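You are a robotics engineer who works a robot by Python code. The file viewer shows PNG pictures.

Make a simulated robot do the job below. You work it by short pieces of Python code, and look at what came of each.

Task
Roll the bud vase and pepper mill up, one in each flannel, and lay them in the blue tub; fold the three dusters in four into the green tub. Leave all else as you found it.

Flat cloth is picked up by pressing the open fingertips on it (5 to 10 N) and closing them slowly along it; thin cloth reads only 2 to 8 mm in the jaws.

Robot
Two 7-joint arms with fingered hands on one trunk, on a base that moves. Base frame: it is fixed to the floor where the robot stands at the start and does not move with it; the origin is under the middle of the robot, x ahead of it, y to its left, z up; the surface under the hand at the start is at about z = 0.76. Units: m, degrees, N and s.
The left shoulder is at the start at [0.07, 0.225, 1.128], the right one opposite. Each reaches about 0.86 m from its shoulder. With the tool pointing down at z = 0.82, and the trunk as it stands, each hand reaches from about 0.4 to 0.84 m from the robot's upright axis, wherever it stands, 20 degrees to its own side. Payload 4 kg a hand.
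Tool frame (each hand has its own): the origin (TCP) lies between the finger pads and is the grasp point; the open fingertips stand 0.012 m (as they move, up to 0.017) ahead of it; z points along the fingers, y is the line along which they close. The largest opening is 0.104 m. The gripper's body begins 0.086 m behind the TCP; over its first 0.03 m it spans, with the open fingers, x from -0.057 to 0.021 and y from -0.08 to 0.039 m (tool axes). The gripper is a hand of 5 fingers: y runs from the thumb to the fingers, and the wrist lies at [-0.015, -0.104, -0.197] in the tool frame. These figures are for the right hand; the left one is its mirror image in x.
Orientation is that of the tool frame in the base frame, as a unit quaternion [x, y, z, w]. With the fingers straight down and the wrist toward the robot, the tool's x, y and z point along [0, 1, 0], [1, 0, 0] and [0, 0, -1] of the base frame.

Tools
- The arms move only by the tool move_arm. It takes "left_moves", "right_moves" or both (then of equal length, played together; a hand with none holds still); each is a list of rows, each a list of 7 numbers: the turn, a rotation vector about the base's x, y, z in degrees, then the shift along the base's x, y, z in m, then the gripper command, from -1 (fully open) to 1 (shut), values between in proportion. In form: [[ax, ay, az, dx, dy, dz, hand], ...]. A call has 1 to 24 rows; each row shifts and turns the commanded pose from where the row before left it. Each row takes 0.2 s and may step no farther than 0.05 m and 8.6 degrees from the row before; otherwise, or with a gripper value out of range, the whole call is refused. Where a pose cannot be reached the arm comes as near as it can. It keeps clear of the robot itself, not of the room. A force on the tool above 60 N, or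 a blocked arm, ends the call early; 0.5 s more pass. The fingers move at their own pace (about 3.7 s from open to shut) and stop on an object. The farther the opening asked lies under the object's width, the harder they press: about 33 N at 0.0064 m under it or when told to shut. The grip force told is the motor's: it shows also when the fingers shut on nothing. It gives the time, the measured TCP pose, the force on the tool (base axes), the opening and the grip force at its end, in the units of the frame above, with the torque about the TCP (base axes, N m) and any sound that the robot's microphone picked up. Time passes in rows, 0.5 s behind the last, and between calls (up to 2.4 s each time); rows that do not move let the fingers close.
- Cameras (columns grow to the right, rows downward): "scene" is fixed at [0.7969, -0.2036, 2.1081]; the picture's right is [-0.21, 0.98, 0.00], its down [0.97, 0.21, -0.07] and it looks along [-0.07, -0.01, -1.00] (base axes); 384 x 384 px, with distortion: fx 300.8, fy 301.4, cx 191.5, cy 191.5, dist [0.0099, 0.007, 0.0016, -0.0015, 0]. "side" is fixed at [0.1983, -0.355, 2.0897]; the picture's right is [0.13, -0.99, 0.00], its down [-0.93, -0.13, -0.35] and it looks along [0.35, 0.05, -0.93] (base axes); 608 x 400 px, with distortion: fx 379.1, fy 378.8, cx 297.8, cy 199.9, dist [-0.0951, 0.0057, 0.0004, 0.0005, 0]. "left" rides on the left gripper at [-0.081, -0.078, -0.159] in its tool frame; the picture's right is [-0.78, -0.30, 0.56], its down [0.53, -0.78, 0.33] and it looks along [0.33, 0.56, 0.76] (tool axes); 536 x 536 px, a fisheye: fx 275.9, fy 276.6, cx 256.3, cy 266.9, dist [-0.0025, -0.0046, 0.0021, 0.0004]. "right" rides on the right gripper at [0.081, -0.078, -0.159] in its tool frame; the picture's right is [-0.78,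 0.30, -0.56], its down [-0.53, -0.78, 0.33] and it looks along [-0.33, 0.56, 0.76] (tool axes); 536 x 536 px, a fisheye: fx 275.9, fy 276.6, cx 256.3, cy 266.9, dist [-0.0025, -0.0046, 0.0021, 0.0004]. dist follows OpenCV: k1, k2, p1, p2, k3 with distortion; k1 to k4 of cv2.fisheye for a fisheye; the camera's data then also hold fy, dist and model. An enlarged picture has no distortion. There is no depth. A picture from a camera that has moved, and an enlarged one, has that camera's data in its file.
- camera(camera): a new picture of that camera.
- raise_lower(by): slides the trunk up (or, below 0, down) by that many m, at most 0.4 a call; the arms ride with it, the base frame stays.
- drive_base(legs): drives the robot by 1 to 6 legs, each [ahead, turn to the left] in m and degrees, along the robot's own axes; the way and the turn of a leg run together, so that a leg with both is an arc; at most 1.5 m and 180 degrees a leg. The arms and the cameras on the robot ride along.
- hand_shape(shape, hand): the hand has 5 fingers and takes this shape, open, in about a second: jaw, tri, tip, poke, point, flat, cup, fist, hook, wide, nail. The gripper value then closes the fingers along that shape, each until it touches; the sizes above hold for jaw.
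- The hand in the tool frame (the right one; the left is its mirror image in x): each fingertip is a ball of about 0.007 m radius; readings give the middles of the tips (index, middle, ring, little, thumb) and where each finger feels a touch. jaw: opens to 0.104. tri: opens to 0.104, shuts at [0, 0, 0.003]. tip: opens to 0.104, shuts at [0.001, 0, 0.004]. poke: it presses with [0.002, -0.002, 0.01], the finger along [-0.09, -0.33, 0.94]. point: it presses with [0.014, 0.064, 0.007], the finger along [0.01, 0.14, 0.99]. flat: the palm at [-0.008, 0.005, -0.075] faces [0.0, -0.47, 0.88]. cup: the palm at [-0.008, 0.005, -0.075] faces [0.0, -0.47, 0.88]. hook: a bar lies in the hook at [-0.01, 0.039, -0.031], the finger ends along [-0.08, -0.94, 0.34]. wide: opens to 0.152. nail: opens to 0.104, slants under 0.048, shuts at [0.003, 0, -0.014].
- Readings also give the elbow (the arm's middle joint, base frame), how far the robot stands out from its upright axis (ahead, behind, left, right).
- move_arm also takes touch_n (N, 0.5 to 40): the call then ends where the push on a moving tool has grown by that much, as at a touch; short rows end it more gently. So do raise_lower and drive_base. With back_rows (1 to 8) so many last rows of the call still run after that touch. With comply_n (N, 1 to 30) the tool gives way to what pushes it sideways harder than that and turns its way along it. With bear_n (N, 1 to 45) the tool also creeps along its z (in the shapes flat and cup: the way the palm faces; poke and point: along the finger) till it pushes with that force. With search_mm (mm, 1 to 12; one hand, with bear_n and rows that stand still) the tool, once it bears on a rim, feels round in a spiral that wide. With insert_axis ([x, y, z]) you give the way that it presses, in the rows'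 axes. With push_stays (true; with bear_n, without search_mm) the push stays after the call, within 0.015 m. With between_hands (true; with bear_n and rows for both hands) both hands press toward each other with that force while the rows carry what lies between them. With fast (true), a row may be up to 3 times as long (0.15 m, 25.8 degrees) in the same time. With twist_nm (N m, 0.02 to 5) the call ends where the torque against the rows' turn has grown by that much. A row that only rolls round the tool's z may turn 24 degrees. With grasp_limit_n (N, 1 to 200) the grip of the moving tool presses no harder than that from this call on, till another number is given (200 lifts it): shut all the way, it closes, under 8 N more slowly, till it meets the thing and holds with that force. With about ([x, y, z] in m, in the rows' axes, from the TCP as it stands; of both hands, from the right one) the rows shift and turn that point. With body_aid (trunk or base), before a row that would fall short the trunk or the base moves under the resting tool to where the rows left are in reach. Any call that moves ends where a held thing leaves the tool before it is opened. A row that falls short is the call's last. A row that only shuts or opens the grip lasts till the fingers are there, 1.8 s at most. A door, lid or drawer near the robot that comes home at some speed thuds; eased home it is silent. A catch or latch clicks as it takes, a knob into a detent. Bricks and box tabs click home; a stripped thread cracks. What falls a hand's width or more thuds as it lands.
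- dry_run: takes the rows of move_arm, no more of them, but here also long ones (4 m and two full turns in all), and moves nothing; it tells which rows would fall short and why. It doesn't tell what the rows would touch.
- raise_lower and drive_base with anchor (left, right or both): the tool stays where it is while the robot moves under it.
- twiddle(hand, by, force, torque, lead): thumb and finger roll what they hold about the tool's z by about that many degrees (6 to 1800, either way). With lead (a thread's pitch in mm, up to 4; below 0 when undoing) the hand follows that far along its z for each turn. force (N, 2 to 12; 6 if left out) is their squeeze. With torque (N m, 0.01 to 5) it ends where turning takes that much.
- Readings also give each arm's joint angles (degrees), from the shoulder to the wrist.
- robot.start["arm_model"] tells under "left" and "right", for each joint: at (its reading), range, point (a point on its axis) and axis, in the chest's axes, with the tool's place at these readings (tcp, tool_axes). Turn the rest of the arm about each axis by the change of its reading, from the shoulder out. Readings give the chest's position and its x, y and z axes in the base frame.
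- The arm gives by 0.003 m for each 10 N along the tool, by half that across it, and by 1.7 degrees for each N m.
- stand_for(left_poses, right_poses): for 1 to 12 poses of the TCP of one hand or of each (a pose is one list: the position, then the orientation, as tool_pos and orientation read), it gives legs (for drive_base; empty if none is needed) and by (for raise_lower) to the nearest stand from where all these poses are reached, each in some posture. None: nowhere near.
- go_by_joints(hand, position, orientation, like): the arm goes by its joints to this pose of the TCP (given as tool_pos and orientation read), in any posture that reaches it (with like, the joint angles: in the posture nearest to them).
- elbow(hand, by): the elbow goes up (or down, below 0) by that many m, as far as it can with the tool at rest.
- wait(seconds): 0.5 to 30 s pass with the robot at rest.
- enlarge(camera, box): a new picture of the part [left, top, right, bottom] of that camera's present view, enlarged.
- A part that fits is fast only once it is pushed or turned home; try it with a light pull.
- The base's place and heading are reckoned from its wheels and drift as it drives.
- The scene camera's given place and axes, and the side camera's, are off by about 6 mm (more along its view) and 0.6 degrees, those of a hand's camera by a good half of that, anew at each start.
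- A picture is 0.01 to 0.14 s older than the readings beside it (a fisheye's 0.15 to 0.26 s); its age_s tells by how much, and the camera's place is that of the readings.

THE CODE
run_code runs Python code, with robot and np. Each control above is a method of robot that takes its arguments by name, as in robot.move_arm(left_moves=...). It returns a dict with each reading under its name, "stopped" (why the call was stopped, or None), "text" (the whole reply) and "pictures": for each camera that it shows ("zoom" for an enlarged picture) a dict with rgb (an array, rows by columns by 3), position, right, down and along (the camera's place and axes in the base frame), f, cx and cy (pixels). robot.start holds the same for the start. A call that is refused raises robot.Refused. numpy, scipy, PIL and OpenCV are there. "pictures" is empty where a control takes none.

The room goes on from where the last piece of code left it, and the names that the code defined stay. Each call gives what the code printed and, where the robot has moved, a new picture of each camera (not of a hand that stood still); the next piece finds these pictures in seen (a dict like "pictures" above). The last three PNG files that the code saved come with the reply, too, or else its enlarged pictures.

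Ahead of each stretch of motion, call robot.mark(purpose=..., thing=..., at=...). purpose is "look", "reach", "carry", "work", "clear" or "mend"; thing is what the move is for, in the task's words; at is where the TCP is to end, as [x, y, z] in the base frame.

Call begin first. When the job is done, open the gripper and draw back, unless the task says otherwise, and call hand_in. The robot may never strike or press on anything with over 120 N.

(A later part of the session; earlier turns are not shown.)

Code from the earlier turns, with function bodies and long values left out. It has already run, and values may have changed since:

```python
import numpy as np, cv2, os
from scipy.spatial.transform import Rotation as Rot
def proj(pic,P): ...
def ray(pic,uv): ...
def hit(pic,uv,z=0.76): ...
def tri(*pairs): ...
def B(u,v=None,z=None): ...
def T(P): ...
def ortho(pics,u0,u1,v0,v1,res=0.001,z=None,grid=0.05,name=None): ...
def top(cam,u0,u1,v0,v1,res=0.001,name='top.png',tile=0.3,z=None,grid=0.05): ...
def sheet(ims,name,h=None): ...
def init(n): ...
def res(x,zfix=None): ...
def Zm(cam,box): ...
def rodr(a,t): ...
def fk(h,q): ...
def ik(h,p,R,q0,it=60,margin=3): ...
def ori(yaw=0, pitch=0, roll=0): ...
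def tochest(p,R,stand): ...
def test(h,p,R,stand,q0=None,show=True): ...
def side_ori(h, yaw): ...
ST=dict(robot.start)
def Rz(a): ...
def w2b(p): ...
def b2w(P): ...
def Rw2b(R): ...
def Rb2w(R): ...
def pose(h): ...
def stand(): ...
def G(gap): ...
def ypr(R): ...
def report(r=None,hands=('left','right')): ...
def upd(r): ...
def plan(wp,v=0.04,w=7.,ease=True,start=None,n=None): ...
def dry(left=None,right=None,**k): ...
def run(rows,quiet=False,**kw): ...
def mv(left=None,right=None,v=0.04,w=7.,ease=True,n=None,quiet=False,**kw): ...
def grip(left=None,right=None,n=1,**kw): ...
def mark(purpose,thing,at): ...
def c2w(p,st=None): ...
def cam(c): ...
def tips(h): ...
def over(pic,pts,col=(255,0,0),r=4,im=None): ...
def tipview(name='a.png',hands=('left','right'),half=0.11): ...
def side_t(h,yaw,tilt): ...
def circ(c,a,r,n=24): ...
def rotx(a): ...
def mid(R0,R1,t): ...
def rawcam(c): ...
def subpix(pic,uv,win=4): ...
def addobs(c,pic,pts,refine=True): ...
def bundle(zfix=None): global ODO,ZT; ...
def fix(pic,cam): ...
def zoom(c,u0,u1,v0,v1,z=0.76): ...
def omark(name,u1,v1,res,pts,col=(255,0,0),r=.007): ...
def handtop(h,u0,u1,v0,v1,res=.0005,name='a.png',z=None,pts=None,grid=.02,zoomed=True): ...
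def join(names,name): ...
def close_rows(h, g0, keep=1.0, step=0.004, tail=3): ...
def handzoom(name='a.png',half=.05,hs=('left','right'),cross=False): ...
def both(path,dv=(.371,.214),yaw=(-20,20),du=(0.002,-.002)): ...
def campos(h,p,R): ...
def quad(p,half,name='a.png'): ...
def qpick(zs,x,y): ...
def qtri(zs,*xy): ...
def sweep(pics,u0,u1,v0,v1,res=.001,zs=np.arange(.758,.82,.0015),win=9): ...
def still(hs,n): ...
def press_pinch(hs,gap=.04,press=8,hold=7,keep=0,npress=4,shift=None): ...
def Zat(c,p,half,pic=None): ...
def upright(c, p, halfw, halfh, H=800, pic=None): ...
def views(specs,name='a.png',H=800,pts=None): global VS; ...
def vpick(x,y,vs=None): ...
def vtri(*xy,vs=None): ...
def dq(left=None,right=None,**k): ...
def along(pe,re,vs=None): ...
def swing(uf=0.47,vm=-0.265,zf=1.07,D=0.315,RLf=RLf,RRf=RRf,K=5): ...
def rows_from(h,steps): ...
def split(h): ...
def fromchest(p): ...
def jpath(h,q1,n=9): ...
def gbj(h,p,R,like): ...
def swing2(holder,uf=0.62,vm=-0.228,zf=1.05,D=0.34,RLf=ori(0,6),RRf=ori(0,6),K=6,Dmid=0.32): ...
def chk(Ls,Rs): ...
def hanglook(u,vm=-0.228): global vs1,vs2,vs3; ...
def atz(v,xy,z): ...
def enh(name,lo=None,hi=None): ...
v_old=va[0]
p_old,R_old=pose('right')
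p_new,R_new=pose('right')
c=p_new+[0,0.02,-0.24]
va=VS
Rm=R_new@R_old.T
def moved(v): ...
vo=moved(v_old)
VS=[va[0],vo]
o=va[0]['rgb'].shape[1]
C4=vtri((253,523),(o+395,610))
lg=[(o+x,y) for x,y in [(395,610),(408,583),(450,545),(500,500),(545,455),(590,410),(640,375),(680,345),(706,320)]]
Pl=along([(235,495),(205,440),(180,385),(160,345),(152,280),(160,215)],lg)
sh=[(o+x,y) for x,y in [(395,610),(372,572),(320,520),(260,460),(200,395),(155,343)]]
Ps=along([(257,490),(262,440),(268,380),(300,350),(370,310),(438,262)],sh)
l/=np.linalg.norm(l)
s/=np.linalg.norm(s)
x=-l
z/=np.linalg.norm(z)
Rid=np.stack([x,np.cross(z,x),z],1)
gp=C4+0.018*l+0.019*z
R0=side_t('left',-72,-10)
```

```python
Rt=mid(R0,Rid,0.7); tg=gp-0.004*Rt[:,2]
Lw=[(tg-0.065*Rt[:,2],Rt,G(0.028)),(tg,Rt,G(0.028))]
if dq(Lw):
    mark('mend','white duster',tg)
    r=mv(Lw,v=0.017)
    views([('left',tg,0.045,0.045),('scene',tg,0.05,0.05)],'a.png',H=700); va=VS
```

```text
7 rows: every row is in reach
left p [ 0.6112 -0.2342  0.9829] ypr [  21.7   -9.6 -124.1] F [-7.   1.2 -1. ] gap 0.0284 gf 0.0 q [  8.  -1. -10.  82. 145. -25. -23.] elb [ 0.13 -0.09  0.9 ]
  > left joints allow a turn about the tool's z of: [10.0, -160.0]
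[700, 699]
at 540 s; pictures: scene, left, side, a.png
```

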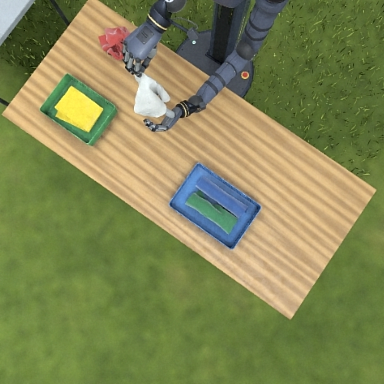

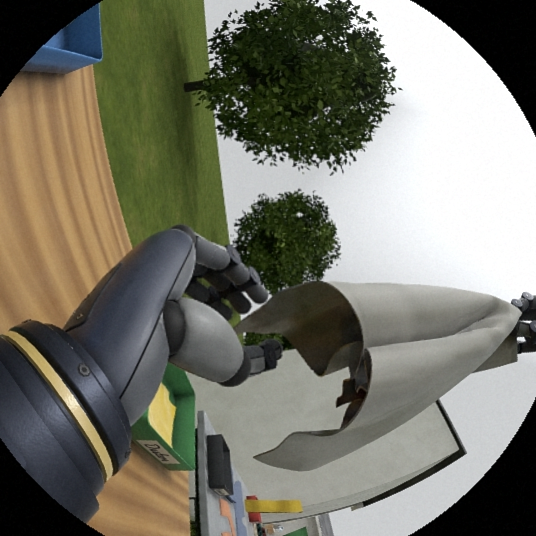

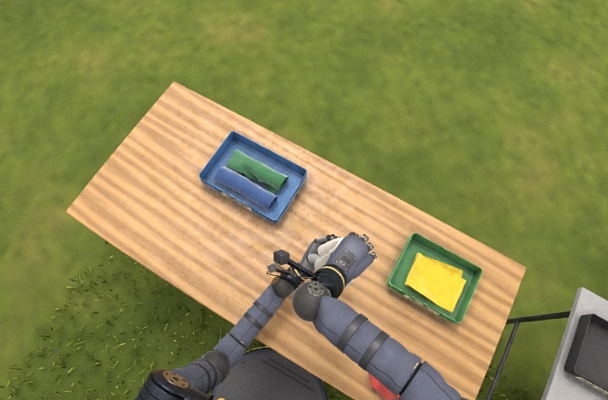

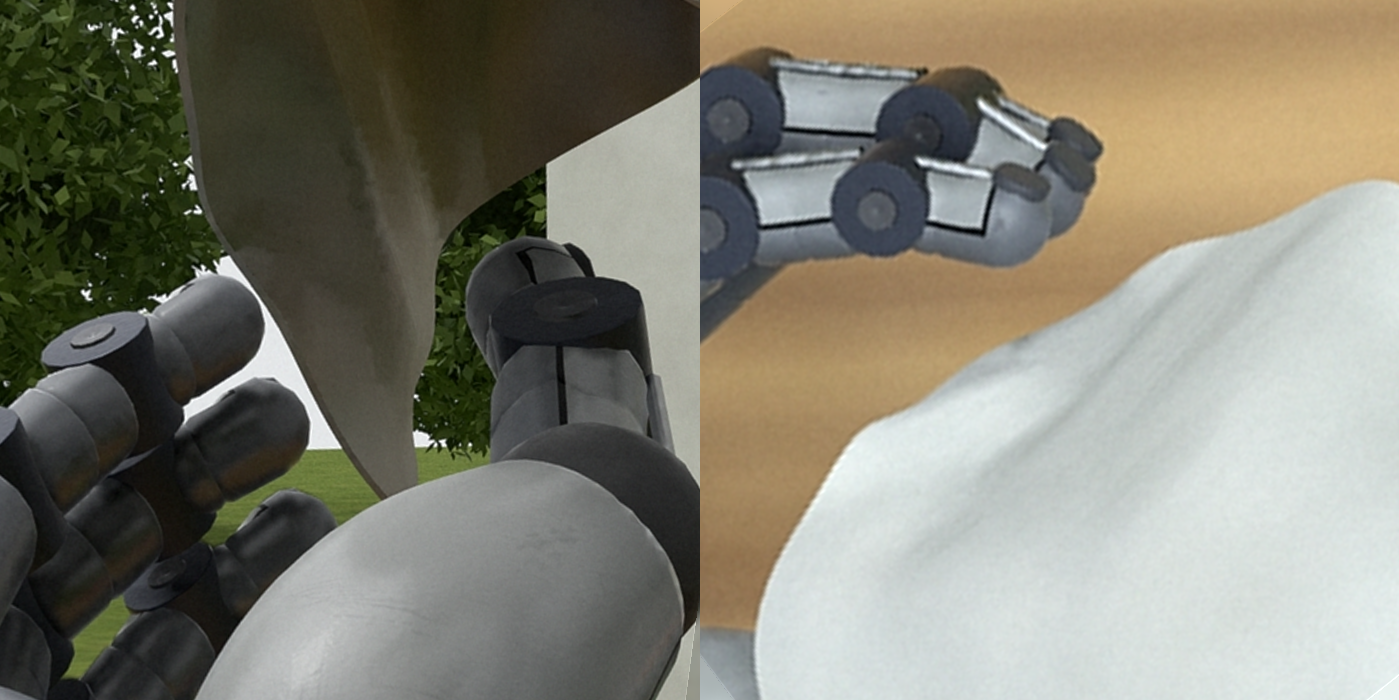

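```python
rows=close_rows('left',0.028,keep=0,step=.004)
r=run({'left':rows},grasp_limit_n=12); print(ST['left_fingertips'])
pL,RL=pose('left'); pR,RR=pose('right')
RF=ori(-40,30)
Lw=[((0.61,-0.16,1.03),mid(RL,RF,0.3)),((0.60,-0.11,1.10),mid(RL,RF,0.6)),((0.59,-0.13,1.19),mid(RL,RF,0.85)),((0.59,-0.15,1.23),RF)]
Rw=[((0.56,-0.28,1.20),ori(0,20)),((0.555,-0.32,1.14),ori(15,20)),((0.55,-0.34,1.09),ori(30,20)),((0.55,-0.32,1.06),ori(40,20))]
print([round(float(np.linalg.norm(np.array(a[0])-b[0])),3) for a,b in zip(Lw,Rw)],[round(float(np.linalg.norm(campos('left',*a)-campos('right',*b))),3) for a,b in zip(Lw,Rw)])
dq(Lw,Rw)
views([('left',tg,0.045,0.045)],'a.png',H=600)
```

```text
left p [ 0.6113 -0.2343  0.9829] ypr [  21.8   -9.7 -123.9] F [-6.9  1.2 -1. ] gap 0.0000 gf 12.1 q [  8.  -1. -10.  82. 145. -25. -23.] elb [ 0.13 -0.09  0.9 ]
  > left joints allow a turn about the tool's z of: [10.0, -160.0]
[[-0.0069, 0.0055, 0.005], [0.0107, 0.0039, 0.0048], [0.0279, -0.0005, -0.0001], [0.0427, 0.0023, -0.0122], [-0.001, -0.0065, 0.0051]]
[0.214, 0.218, 0.236, 0.244] [0.303, 0.278, 0.276, 0.267]
20 rows: every row is in reach
[600]
at 544 s; pictures: scene, left, side, a.png
```

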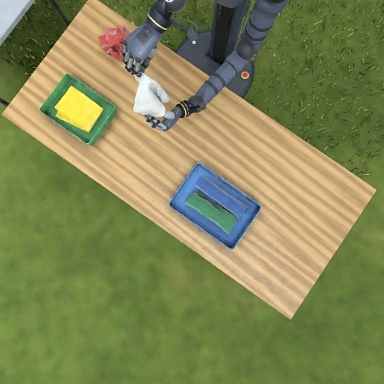

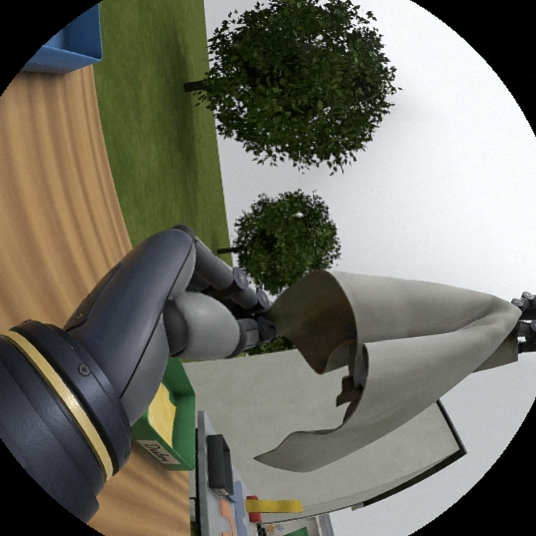

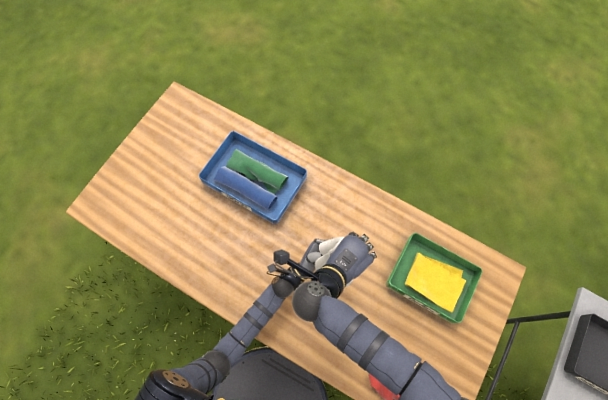

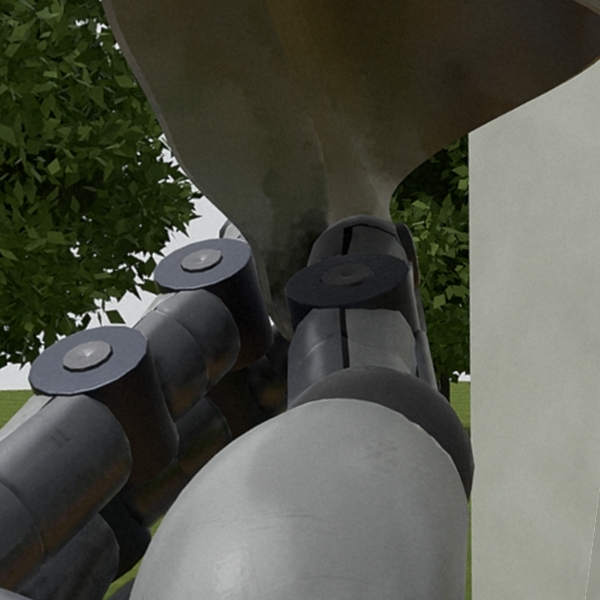

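```python
Rw=[((0.56,-0.28,1.20),ori(0,20)),((0.555,-0.315,1.14),ori(15,20)),((0.55,-0.325,1.09),ori(30,20)),((0.55,-0.285,1.06),ori(40,20))]
g=G(0.034)
R2=[((0.55,-0.285,1.06),ori(40,20),g)]
R3=[((0.535,-0.35,1.06),ori(55,25),g),((0.52,-0.40,0.99),mid(ori(55,25),side_t('right',80,15),0.6),g),((0.52,-0.39,0.925),side_t('right',80,15),g)]
L3=[((0.59,-0.18,1.235),RF),((0.59,-0.21,1.235),RF),((0.59,-0.23,1.235),RF)]
if dq(Lw+L3,Rw+R3):
    mark('mend','white duster',Lw[-1][0])
    r=mv(Lw,Rw,v=0.022,w=6)
    if not r['stopped']:
        r=grip(right=g,n=1,quiet=True)
        r=mv(L3,R3,v=0.025,w=7)
```

```text
35 rows: every row is in reach
left p [ 0.59   -0.1503  1.2303] ypr [-40.   29.9   0.1] F [-3.   0.5 -1.5] gap 0.0000 gf 12.1 q [ 77.  53. -50. 108.  79. -54.  11.] elb [0.27 0.18 1.19]
right p [ 0.5503 -0.2853  1.061 ] ypr [40.  20.   0.2] F [-0.  -0.2 -0.6] gap 0.0081 gf 5.4 q [ 113.   31. -120.  116.   35.  -35.   85.] elb [ 0.36 -0.68  1.33]
  > left joints allow a turn about the tool's z of: [170.0, -160.0]
  > right joints allow a turn about the tool's z of: [130.0, -220.0]
left p [ 0.5902 -0.2301  1.2351] ypr [-40.   29.9   0.1] F [-3.8  1.3 -1.6] gap 0.0000 gf 11.8 q [ 82.  42. -56. 109.  68. -57.  24.] elb [0.32 0.14 1.2 ]
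right p [ 0.5201 -0.3902  0.9252] ypr [-10.    0.1  74.8] F [-4.   1.2 -0.2] gap 0.0326 gf 0.1 q [ 14.  49. -44. 110.  15.  -7. 111.] elb [ 0.16 -0.77  1.01]
  > left joints allow a turn about the tool's z of: [180.0, -150.0]
  > right joints allow a turn about the tool's z of: [190.0, -360.0]
at 554 s; pictures: scene, right, left, side
```

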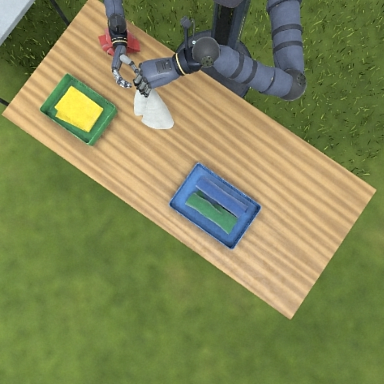

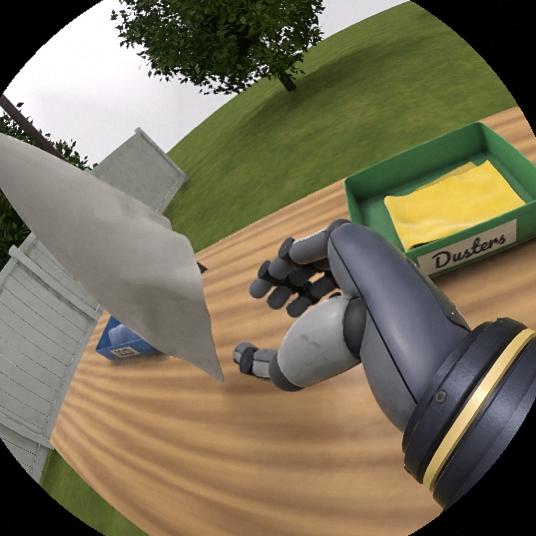

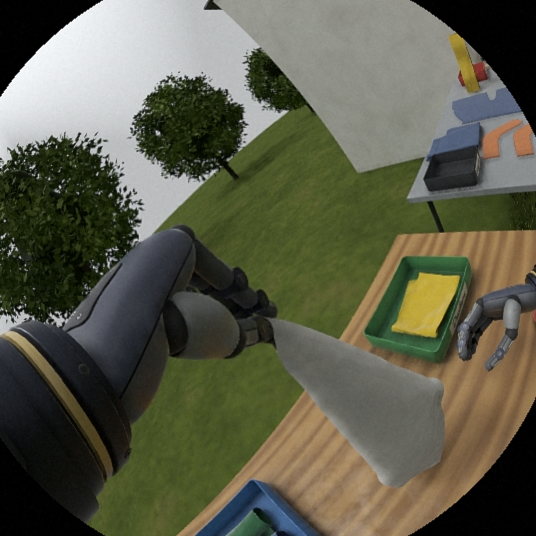

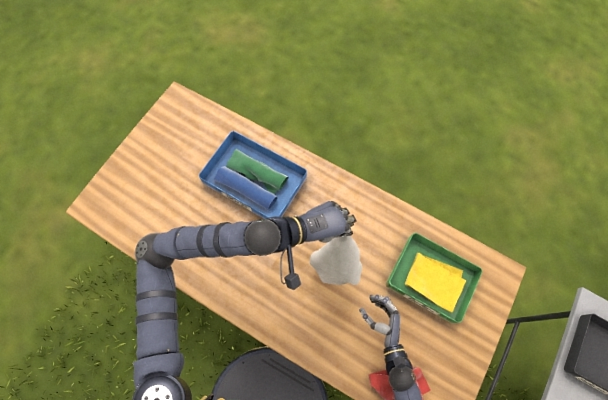

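```python
c=pose('left')[0]+[0,0,-0.30]
views([('right',c,0.11,0.15),('left',c+[0,0,0.05],0.10,0.15)],'a.png',H=850); va=VS
views([('side',c+[0,0,-0.04],0.10,0.10),('scene',c+[0,0,-0.02],0.12,0.10)],'b.png',H=700); vb=VS
```

```text
[623, 566]
[700, 839]
at 556 s; pictures: a.png, b.png
```

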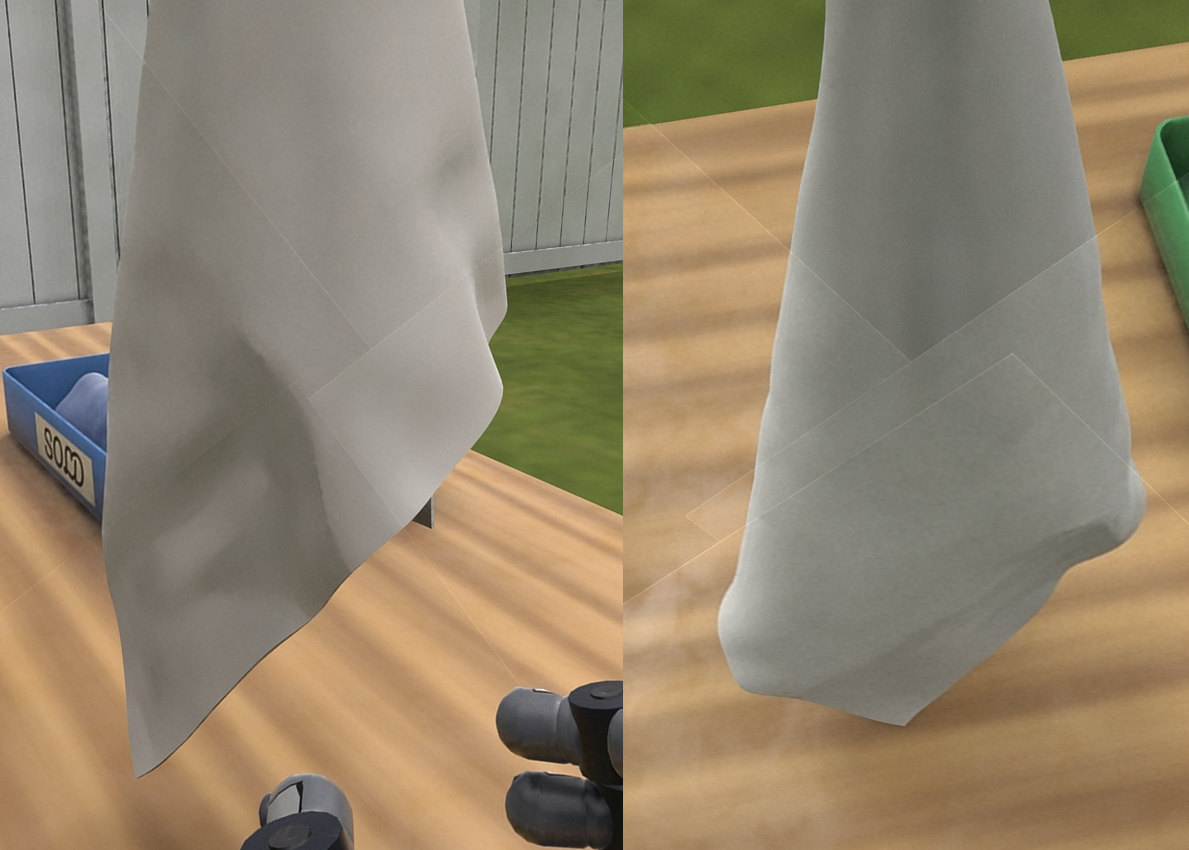

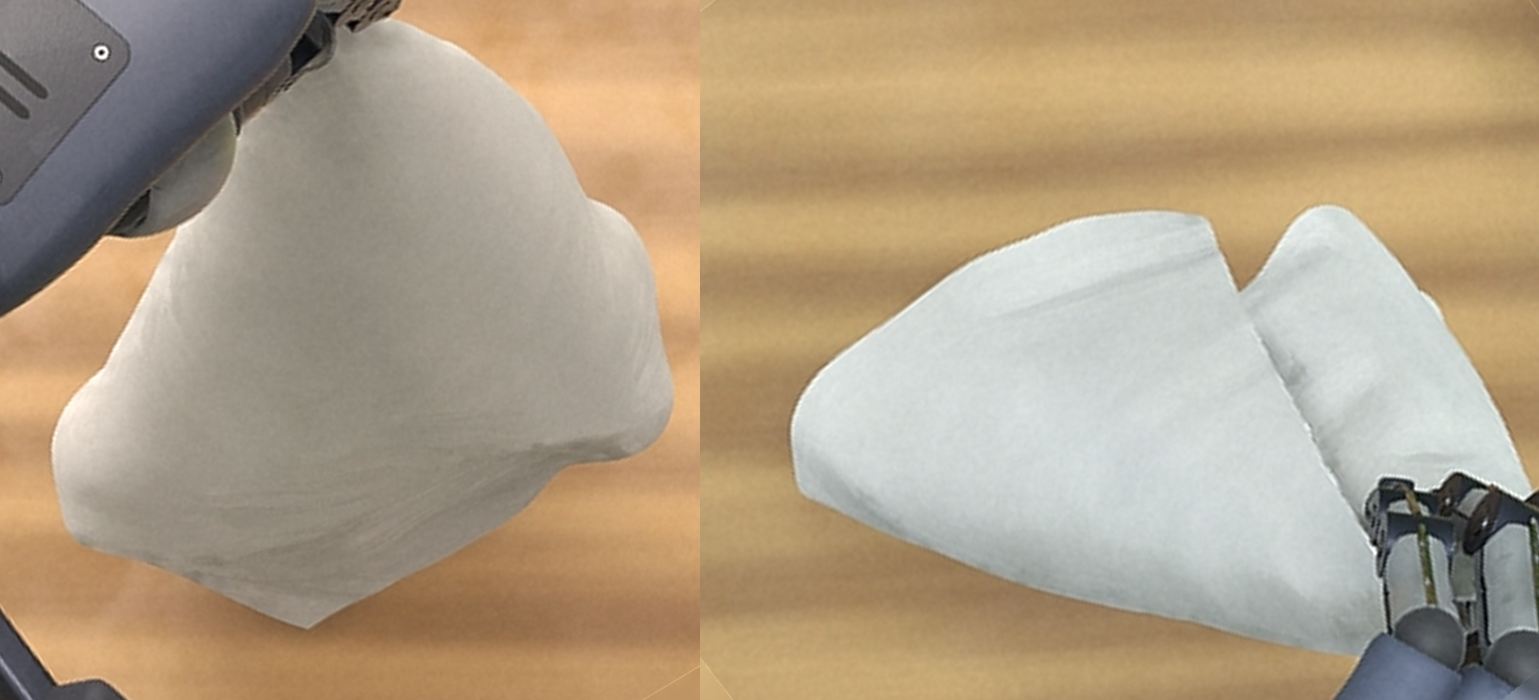

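```python
VS=va+vb; o=623+566
A_=vtri((433,528),(o+1210,218))
print('low'); vtri((137,777),(906,725),(o+307,628))
print('right lobe'); vtri((503,392),(o+672,410)); vtri((506,305),(o+1330,206))
pL,RL=pose('left'); print(np.linalg.norm(A_-pL))
views([('left',pL+[0,0,-0.03],0.05,0.06),('scene',pL+[0,0,-0.03],0.05,0.05)],'a.png',H=700)
```

```text
[ 0.6236 -0.2613  0.8992] [0.0013 0.0013]
low
[ 0.5231 -0.2164  0.8047] [0.0007 0.0011 0.0015]
right lobe
[ 0.5675 -0.3271  0.9733] [0.0151 0.0151]
[ 0.6394 -0.2716  0.9797] [0.0005 0.0005]
0.3390331099953845
[583, 700]
at 556 s; pictures: a.png
```

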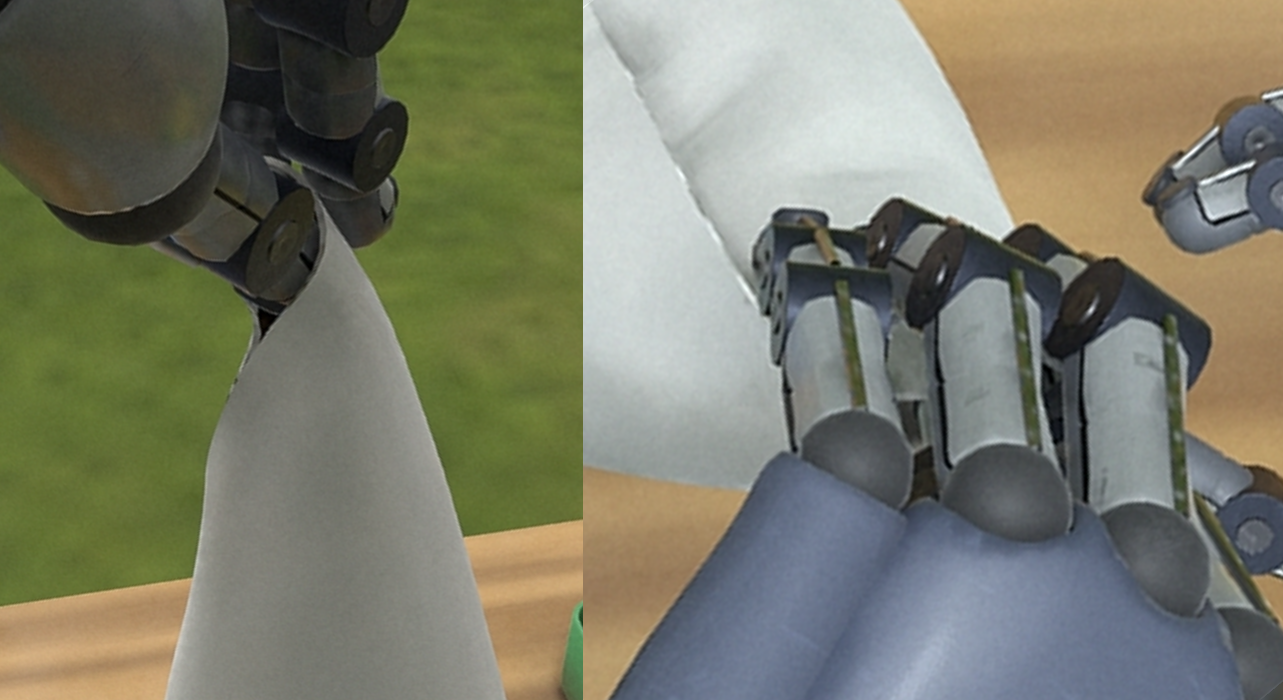

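```python
for y_,pt,ro in [(-40,0,40),(-20,5,40),(0,10,35),(20,15,35),(40,15,35)]:
    R_=ori(y_,pt,ro); b=(-R_[:,0]+R_[:,2])/2**.5
    print(y_,pt,ro,'bisector from vertical %.0f'%np.degrees(np.arccos(-b[2])),end=' '); test('left',(0.59,-0.23,1.235),R_,stand(),ST['left_joint angles'])
dq([((0.59,-0.23,1.235),ori(-30,3,40))])
```

```text
-40 0 40 bisector from vertical 5 left [ 0.59  -0.23   1.235] err 0.000 mar 32 [115.  24. -89. 101.  63. -83.  23.] elbow [0.35 0.34 1.36] wrist [0.43 0.04 1.4 ]
-20 5 40 bisector from vertical 7 left [ 0.59  -0.23   1.235] err 0.000 mar 24 [ 122.   16. -100.   96.   64.  -91.   44.] elbow [0.35 0.3  1.39] wrist [ 0.43 -0.    1.39]
0 10 35 bisector from vertical 14 left [ 0.59  -0.23   1.235] err 0.000 mar 19 [ 126.    8. -107.   89.   71.  -96.   62.] elbow [0.34 0.25 1.42] wrist [ 0.45 -0.04  1.38]
20 15 35 bisector from vertical 18 left [ 0.59  -0.23   1.235] err 0.000 mar 10 [ 128.   -3. -116.   76.   79. -105.   74.] elbow [0.33 0.19 1.42] wrist [ 0.48 -0.08  1.37]
40 15 35 bisector from vertical 18 left [ 0.59  -0.23   1.235] err 0.005 mar 3 [ 126.  -14. -126.   54.   90. -112.   75.] elbow [0.33 0.13 1.4 ] wrist [ 0.53 -0.11  1.37]
9 rows: every row is in reach
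at 556 s; pictures: scene, side
```

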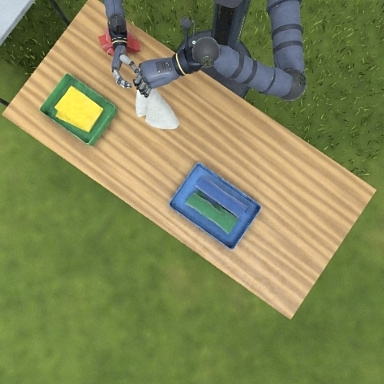

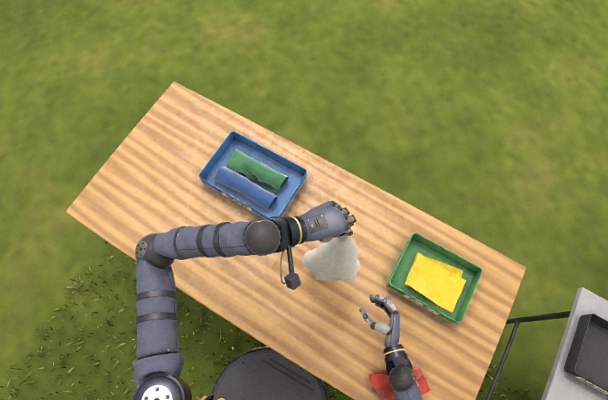

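```python
r=mv([((0.59,-0.23,1.235),ori(-40,0,40))],w=5)
```

```text
left p [ 0.5909 -0.2306  1.2351] ypr [-40.1  -0.1  39.9] F [-1.8  0.1 -1.1] gap 0.0000 gf 12.0 q [103.  23. -75. 101.  55. -93.  17.] elb [0.37 0.04 1.3 ]
  > left joints allow a turn about the tool's z of: [130.0, -120.0]
at 559 s; pictures: scene, left, side
```

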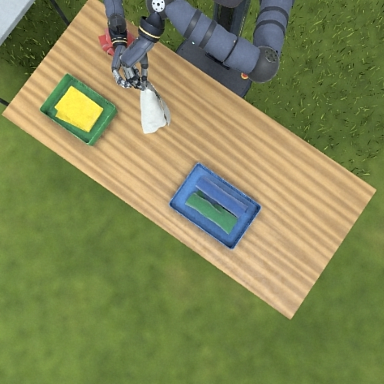

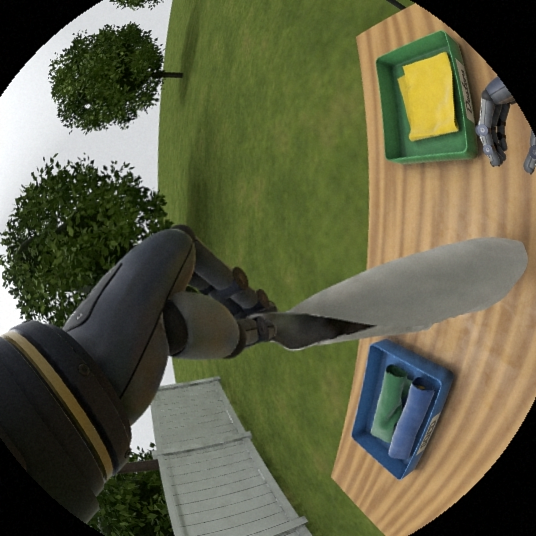

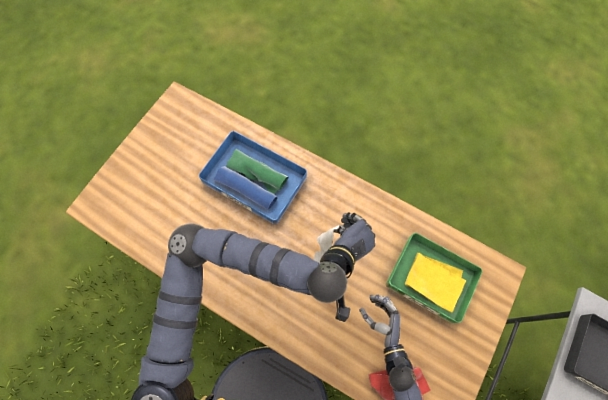

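```python
def conelook(h='left'):
    global va,vb
    p=pose(h)[0]; c=p+[0,0,-0.30]; o='right' if h=='left' else 'left'
    views([(o,c,0.11,0.15),(h,c+[0,0,0.13],0.10,0.2)],'a.png',H=850); va=VS
    views([('side',c+[0,0,-0.04],0.10,0.10),('scene',c+[0,0,-0.02],0.12,0.10)],'b.png',H=700); vb=VS
conelook()
```

```text
[623, 425]
[699, 839]
at 563 s; pictures: a.png, b.png
```

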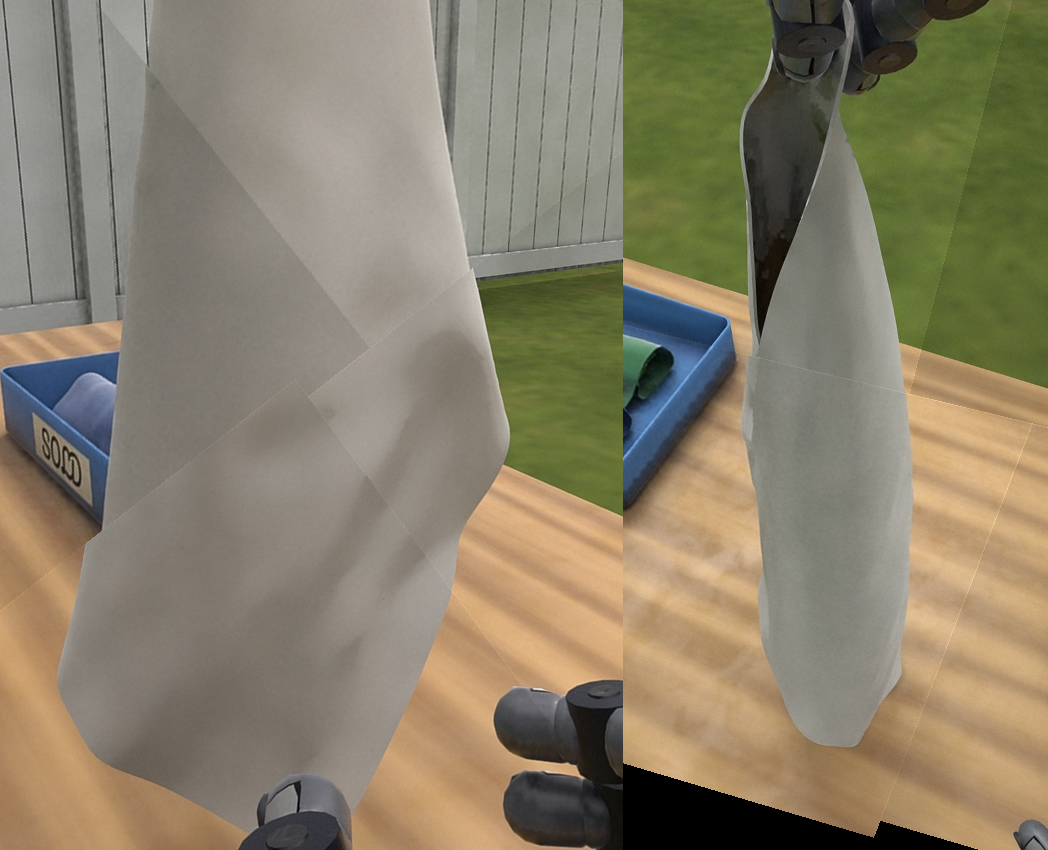

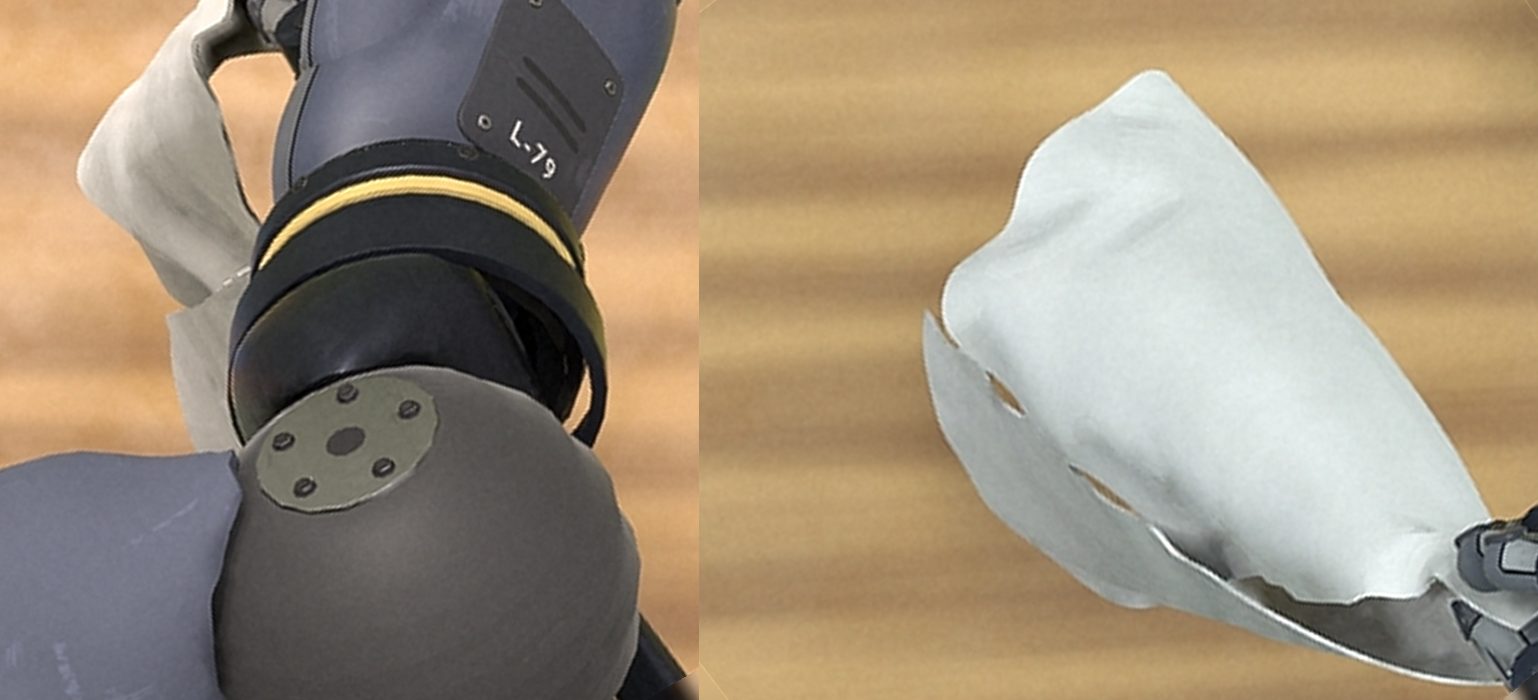

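```python
VS=va+vb; o=623+425
C2=vtri((o+168,315),(o+925,313))
for p_ in [(0.63,-0.27,1.235),(0.60,-0.22,1.225)]:
  for y_,pt,ro in [(40,45,15),(40,35,15),(45,40,5),(50,30,10),(35,45,20)]:
    R_=ori(y_,pt,ro); b=(-R_[:,0]+R_[:,2])/2**.5
    print(y_,pt,ro,'lean %.0f az %.0f'%(np.degrees(np.arccos(-b[2])),np.degrees(np.arctan2(b[1],b[0]))-y_),end=' '); test('left',p_,R_,stand(),ST['left_joint angles'])
for ph in (0,15,30):
    test('right',(0.60,-0.27,0.895),side_t('right',ph,15),stand(),ST['right_joint angles'])
```

```text
[ 0.6009 -0.1787  0.8962] [0.0001 0.0001]
40 45 15 lean 52 az -39 left [ 0.63  -0.27   1.235] err 0.001 mar 3 [ 121.  -14. -120.   68.   60. -112.  102.] elbow [0.35 0.13 1.38] wrist [ 0.48 -0.14  1.3 ]
40 35 15 lean 45 az -45 left [ 0.63  -0.27   1.235] err 0.000 mar 5 [ 121.  -12. -116.   65.   65. -110.   97.] elbow [0.35 0.14 1.39] wrist [ 0.49 -0.13  1.33]
45 40 5 lean 54 az -53 left [ 0.63  -0.27   1.235] err 0.000 mar 5 [ 122.  -10. -116.   72.   62. -110.  108.] elbow [0.35 0.15 1.39] wrist [ 0.47 -0.12  1.32]
50 30 10 lean 45 az -54 left [ 0.63  -0.27   1.235] err 0.000 mar 3 [ 120.  -14. -115.   56.   70. -112.   99.] elbow [0.35 0.13 1.38] wrist [ 0.51 -0.13  1.35]
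35 45 20 lean 50 az -33 left [ 0.63  -0.27   1.235] err 0.001 mar 3 [ 121.  -14. -120.   69.   59. -112.   99.] elbow [0.35 0.13 1.38] wrist [ 0.48 -0.14  1.3 ]
40 45 15 lean 52 az -39 left [ 0.6   -0.22   1.225] err 0.000 mar 4 [ 128.   -7. -125.   85.   67. -111.  112.] elbow [0.33 0.17 1.42] wrist [ 0.45 -0.09  1.29]
40 35 15 lean 45 az -45 left [ 0.6   -0.22   1.225] err 0.000 mar 7 [ 128.   -4. -121.   83.   73. -108.  107.] elbow [0.33 0.18 1.42] wrist [ 0.46 -0.08  1.32]
45 40 5 lean 54 az -53 left [ 0.6   -0.22   1.225] err 0.000 mar 7 [ 129.   -3. -122.   89.   69. -108.  118.] elbow [0.33 0.19 1.43] wrist [ 0.45 -0.07  1.31]
50 30 10 lean 45 az -54 left [ 0.6   -0.22   1.225] err 0.000 mar 6 [ 128.   -5. -121.   76.   79. -109.  109.] elbow [0.33 0.18 1.42] wrist [ 0.48 -0.08  1.34]
35 45 20 lean 50 az -33 left [ 0.6   -0.22   1.225] err 0.000 mar 4 [ 128.   -7. -125.   86.   66. -111.  109.] elbow [0.33 0.17 1.42] wrist [ 0.45 -0.09  1.29]
right [ 0.6   -0.27   0.895] err 0.006 mar 3 [ 22. -19. -46.  62. -75. -89. 169.] elbow [ 0.2  -0.1   0.95] wrist [0.4  0.13 0.93]
right [ 0.6   -0.27   0.895] err 0.000 mar 11 [ 15. -11. -46.  77. -72. -74. 161.] elbow [ 0.17 -0.15  0.92] wrist [0.38 0.08 0.93]
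right [ 0.6   -0.27   0.895] err 0.000 mar 17 [  9.  -6. -39.  88. -68. -53. 151.] elbow [ 0.13 -0.18  0.91] wrist [0.37 0.02 0.93]
at 563 s; pictures: none, as the robot has not moved
```

```python
Lw=[((0.60,-0.24,1.235),ori(-10,12,22)),((0.61,-0.25,1.235),ori(20,28,12)),((0.62,-0.255,1.235),ori(42,42,8))]
Rw=[((0.50,-0.395,0.925),side_t('right',65,15)),((0.48,-0.38,0.925),side_t('right',48,15)),((0.47,-0.35,0.925),side_t('right',32,15))]
if dq(Lw,Rw):
    r=mv(Lw,Rw,w=4.5)
```

```text
15 rows: every row is in reach
left p [ 0.6198 -0.2548  1.2358] ypr [41.9 42.2  8.1] F [-3.3 -0.2  0.2] gap 0.0000 gf 11.7 q [ 119.   -5. -112.   78.   54. -115.  106.] elb [ 0.36 -0.12  1.38]
right p [ 0.4695 -0.35    0.9256] ypr [-58.  -0.  75.] F [-0.8  1.4 -0.6] gap 0.0326 gf 0.0 q [-13.   9. -41. 120. -66. -56. 144.] elb [ 0.03 -0.57  0.9 ]
  > left joints allow a turn about the tool's z of: [180.0, -20.0]
  > right joints allow a turn about the tool's z of: [50.0, -350.0]
at 569 s; pictures: scene, right, left, side
```

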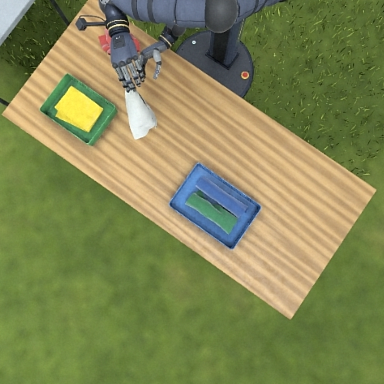

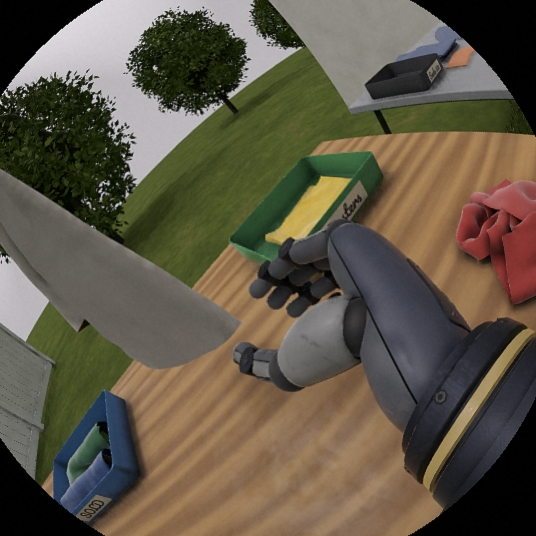

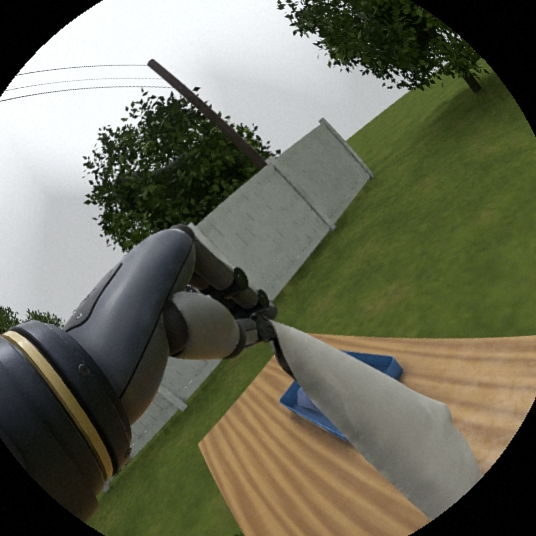

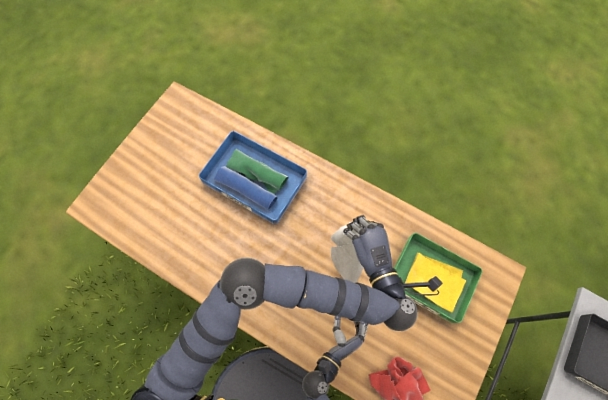

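```python
conelook()
```

```text
[623, 425]
[699, 840]
at 572 s; pictures: a.png, b.png
```

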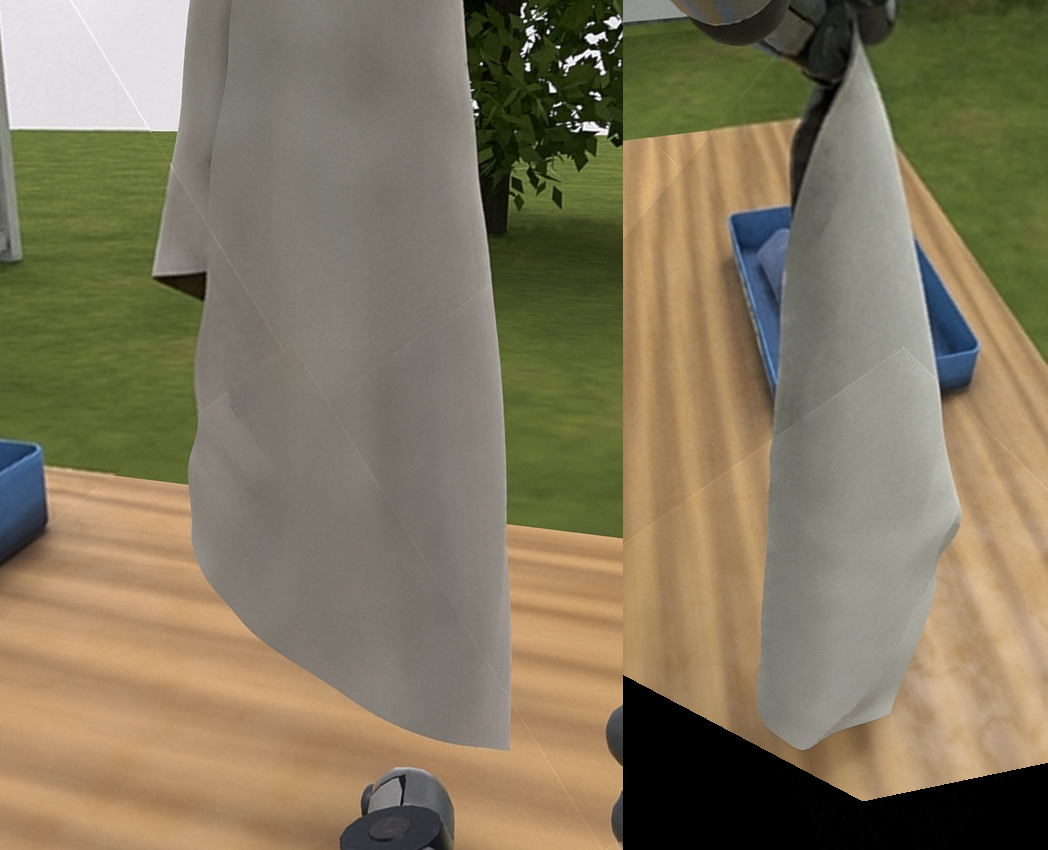

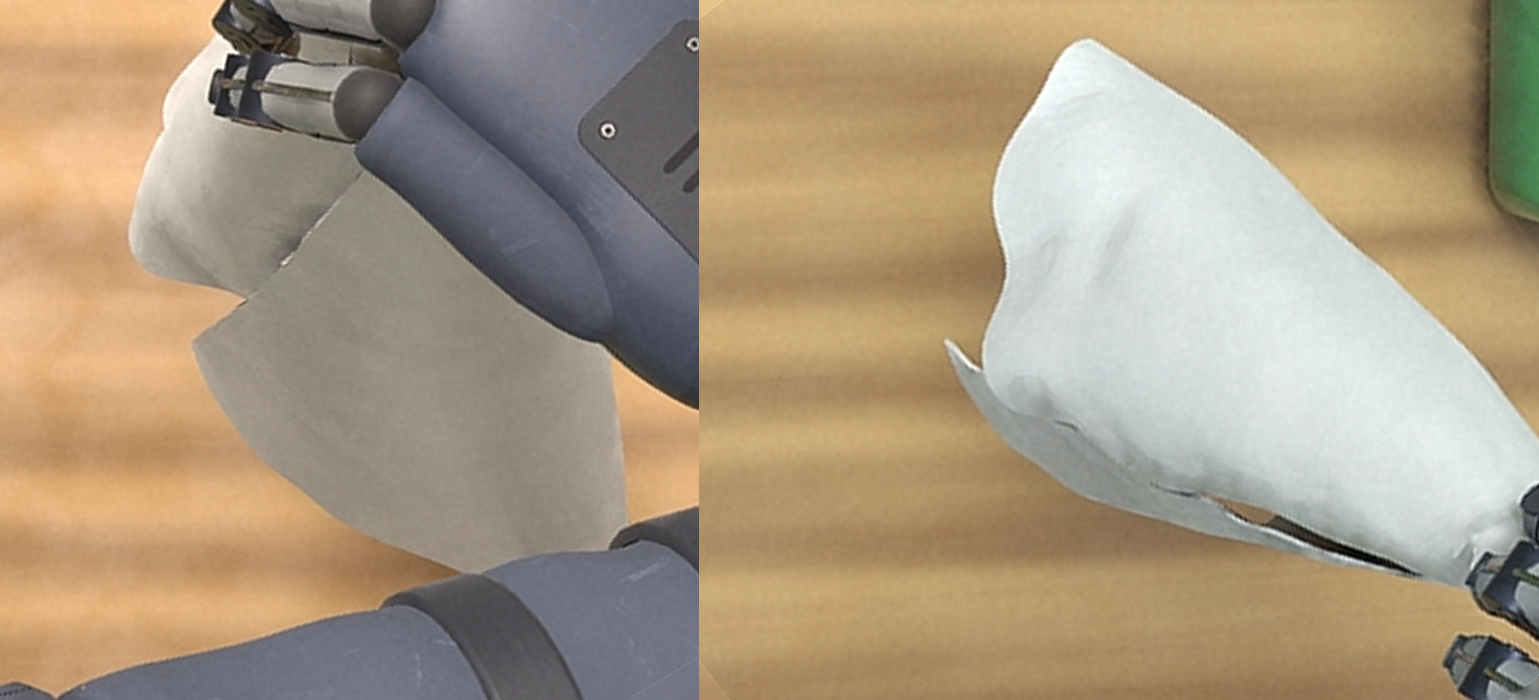

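```python
VS=va+vb; o=623+425
C1=vtri((509,749),(890,714))
print('short edge'); Ps=along([(480,747),(440,742),(400,728),(350,697),(300,662),(250,630)],[(890,714),(860,722),(835,733),(805,749),(780,735),(762,712),(757,680)])
print('long edge'); Pl=along([(510,700),(511,640),(508,560),(506,480)],[(890,714),(897,690),(908,650),(922,610),(935,570),(950,540),(960,515)])
for y_,z_ in [(10,1.31),(0,1.32),(-20,1.32)]:
    test('left',(0.60,-0.23,z_),ori(y_,42,8),stand(),ST['left_joint angles'])
```

```text
[ 0.6443 -0.324   0.8007] [0.0066 0.0066]
short edge
(480, 747) [ 0.6193 -0.3212  0.8155] [0.0001 0.0001]
(440, 742) [ 0.5591 -0.3151  0.8603] [0. 0.]
(400, 728) [ 0.557  -0.3028  0.8642] [0.0003 0.0003]
(350, 697) [ 0.5573 -0.2901  0.8705] [0.003 0.003]
(300, 662) [ 0.5565 -0.2831  0.878 ] [0.0121 0.0121]
(250, 630) [ 0.5544 -0.2768  0.8861] [0.0209 0.0209]
long edge
(510, 700) [ 0.6415 -0.3263  0.824 ] [0.0031 0.0031]
(511, 640) [ 0.6396 -0.3278  0.8508] [0.0002 0.0002]
(508, 560) [ 0.6418 -0.325   0.8826] [0.0005 0.0005]
(506, 480) [ 0.6451 -0.3213  0.9131] [0.0001 0.0001]
left [ 0.6  -0.23  1.31] err 0.000 mar 20 [ 125.   21. -100.  107.   44.  -95.   91.] elbow [0.33 0.32 1.41] wrist [0.39 0.02 1.39]
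left [ 0.6  -0.23  1.32] err 0.000 mar 27 [120.  28. -92. 111.  40. -88.  82.] elbow [0.33 0.36 1.38] wrist [0.38 0.05 1.4 ]
left [ 0.6  -0.23  1.32] err 0.000 mar 29 [111.  39. -82. 115.  41. -67.  66.] elbow [0.32 0.42 1.32] wrist [0.4  0.13 1.4 ]
at 572 s; pictures: none, as the robot has not moved
```

```python
Lw=[((0.61,-0.24,1.28),ori(0,42,8)),((0.60,-0.22,1.335),ori(-48,42,8))]
Rw=[((0.49,-0.37,0.93),side_t('right',58,8)),((0.52,-0.37,0.925),side_t('right',85,-5))]
if dq(Lw,Rw):
    mark('mend','white duster',(0.53,-0.23,0.915))
    r=mv(Lw,Rw,w=5)
```

```text
15 rows: every row is in reach
left p [ 0.5999 -0.2203  1.3346] ypr [-47.9  42.1   7.9] F [-1.5  1.7 -1.7] gap 0.0000 gf 11.8 q [ 134.   48. -114.  105.   87.  -16.   27.] elb [0.24 0.15 1.38]
right p [ 0.5205 -0.3697  0.9248] ypr [-5.2 -0.1 95. ] F [-4.1  1.  -0.2] gap 0.0326 gf 0.0 q [  4.  32. -30.  96. -30.  20. 153.] elb [ 0.13 -0.7   0.94]
  > left joints allow a turn about the tool's z of: [0.0, 0.0]
  > right joints allow a turn about the tool's z of: [60.0, -120.0]
at 576 s; pictures: scene, right, left, side
```

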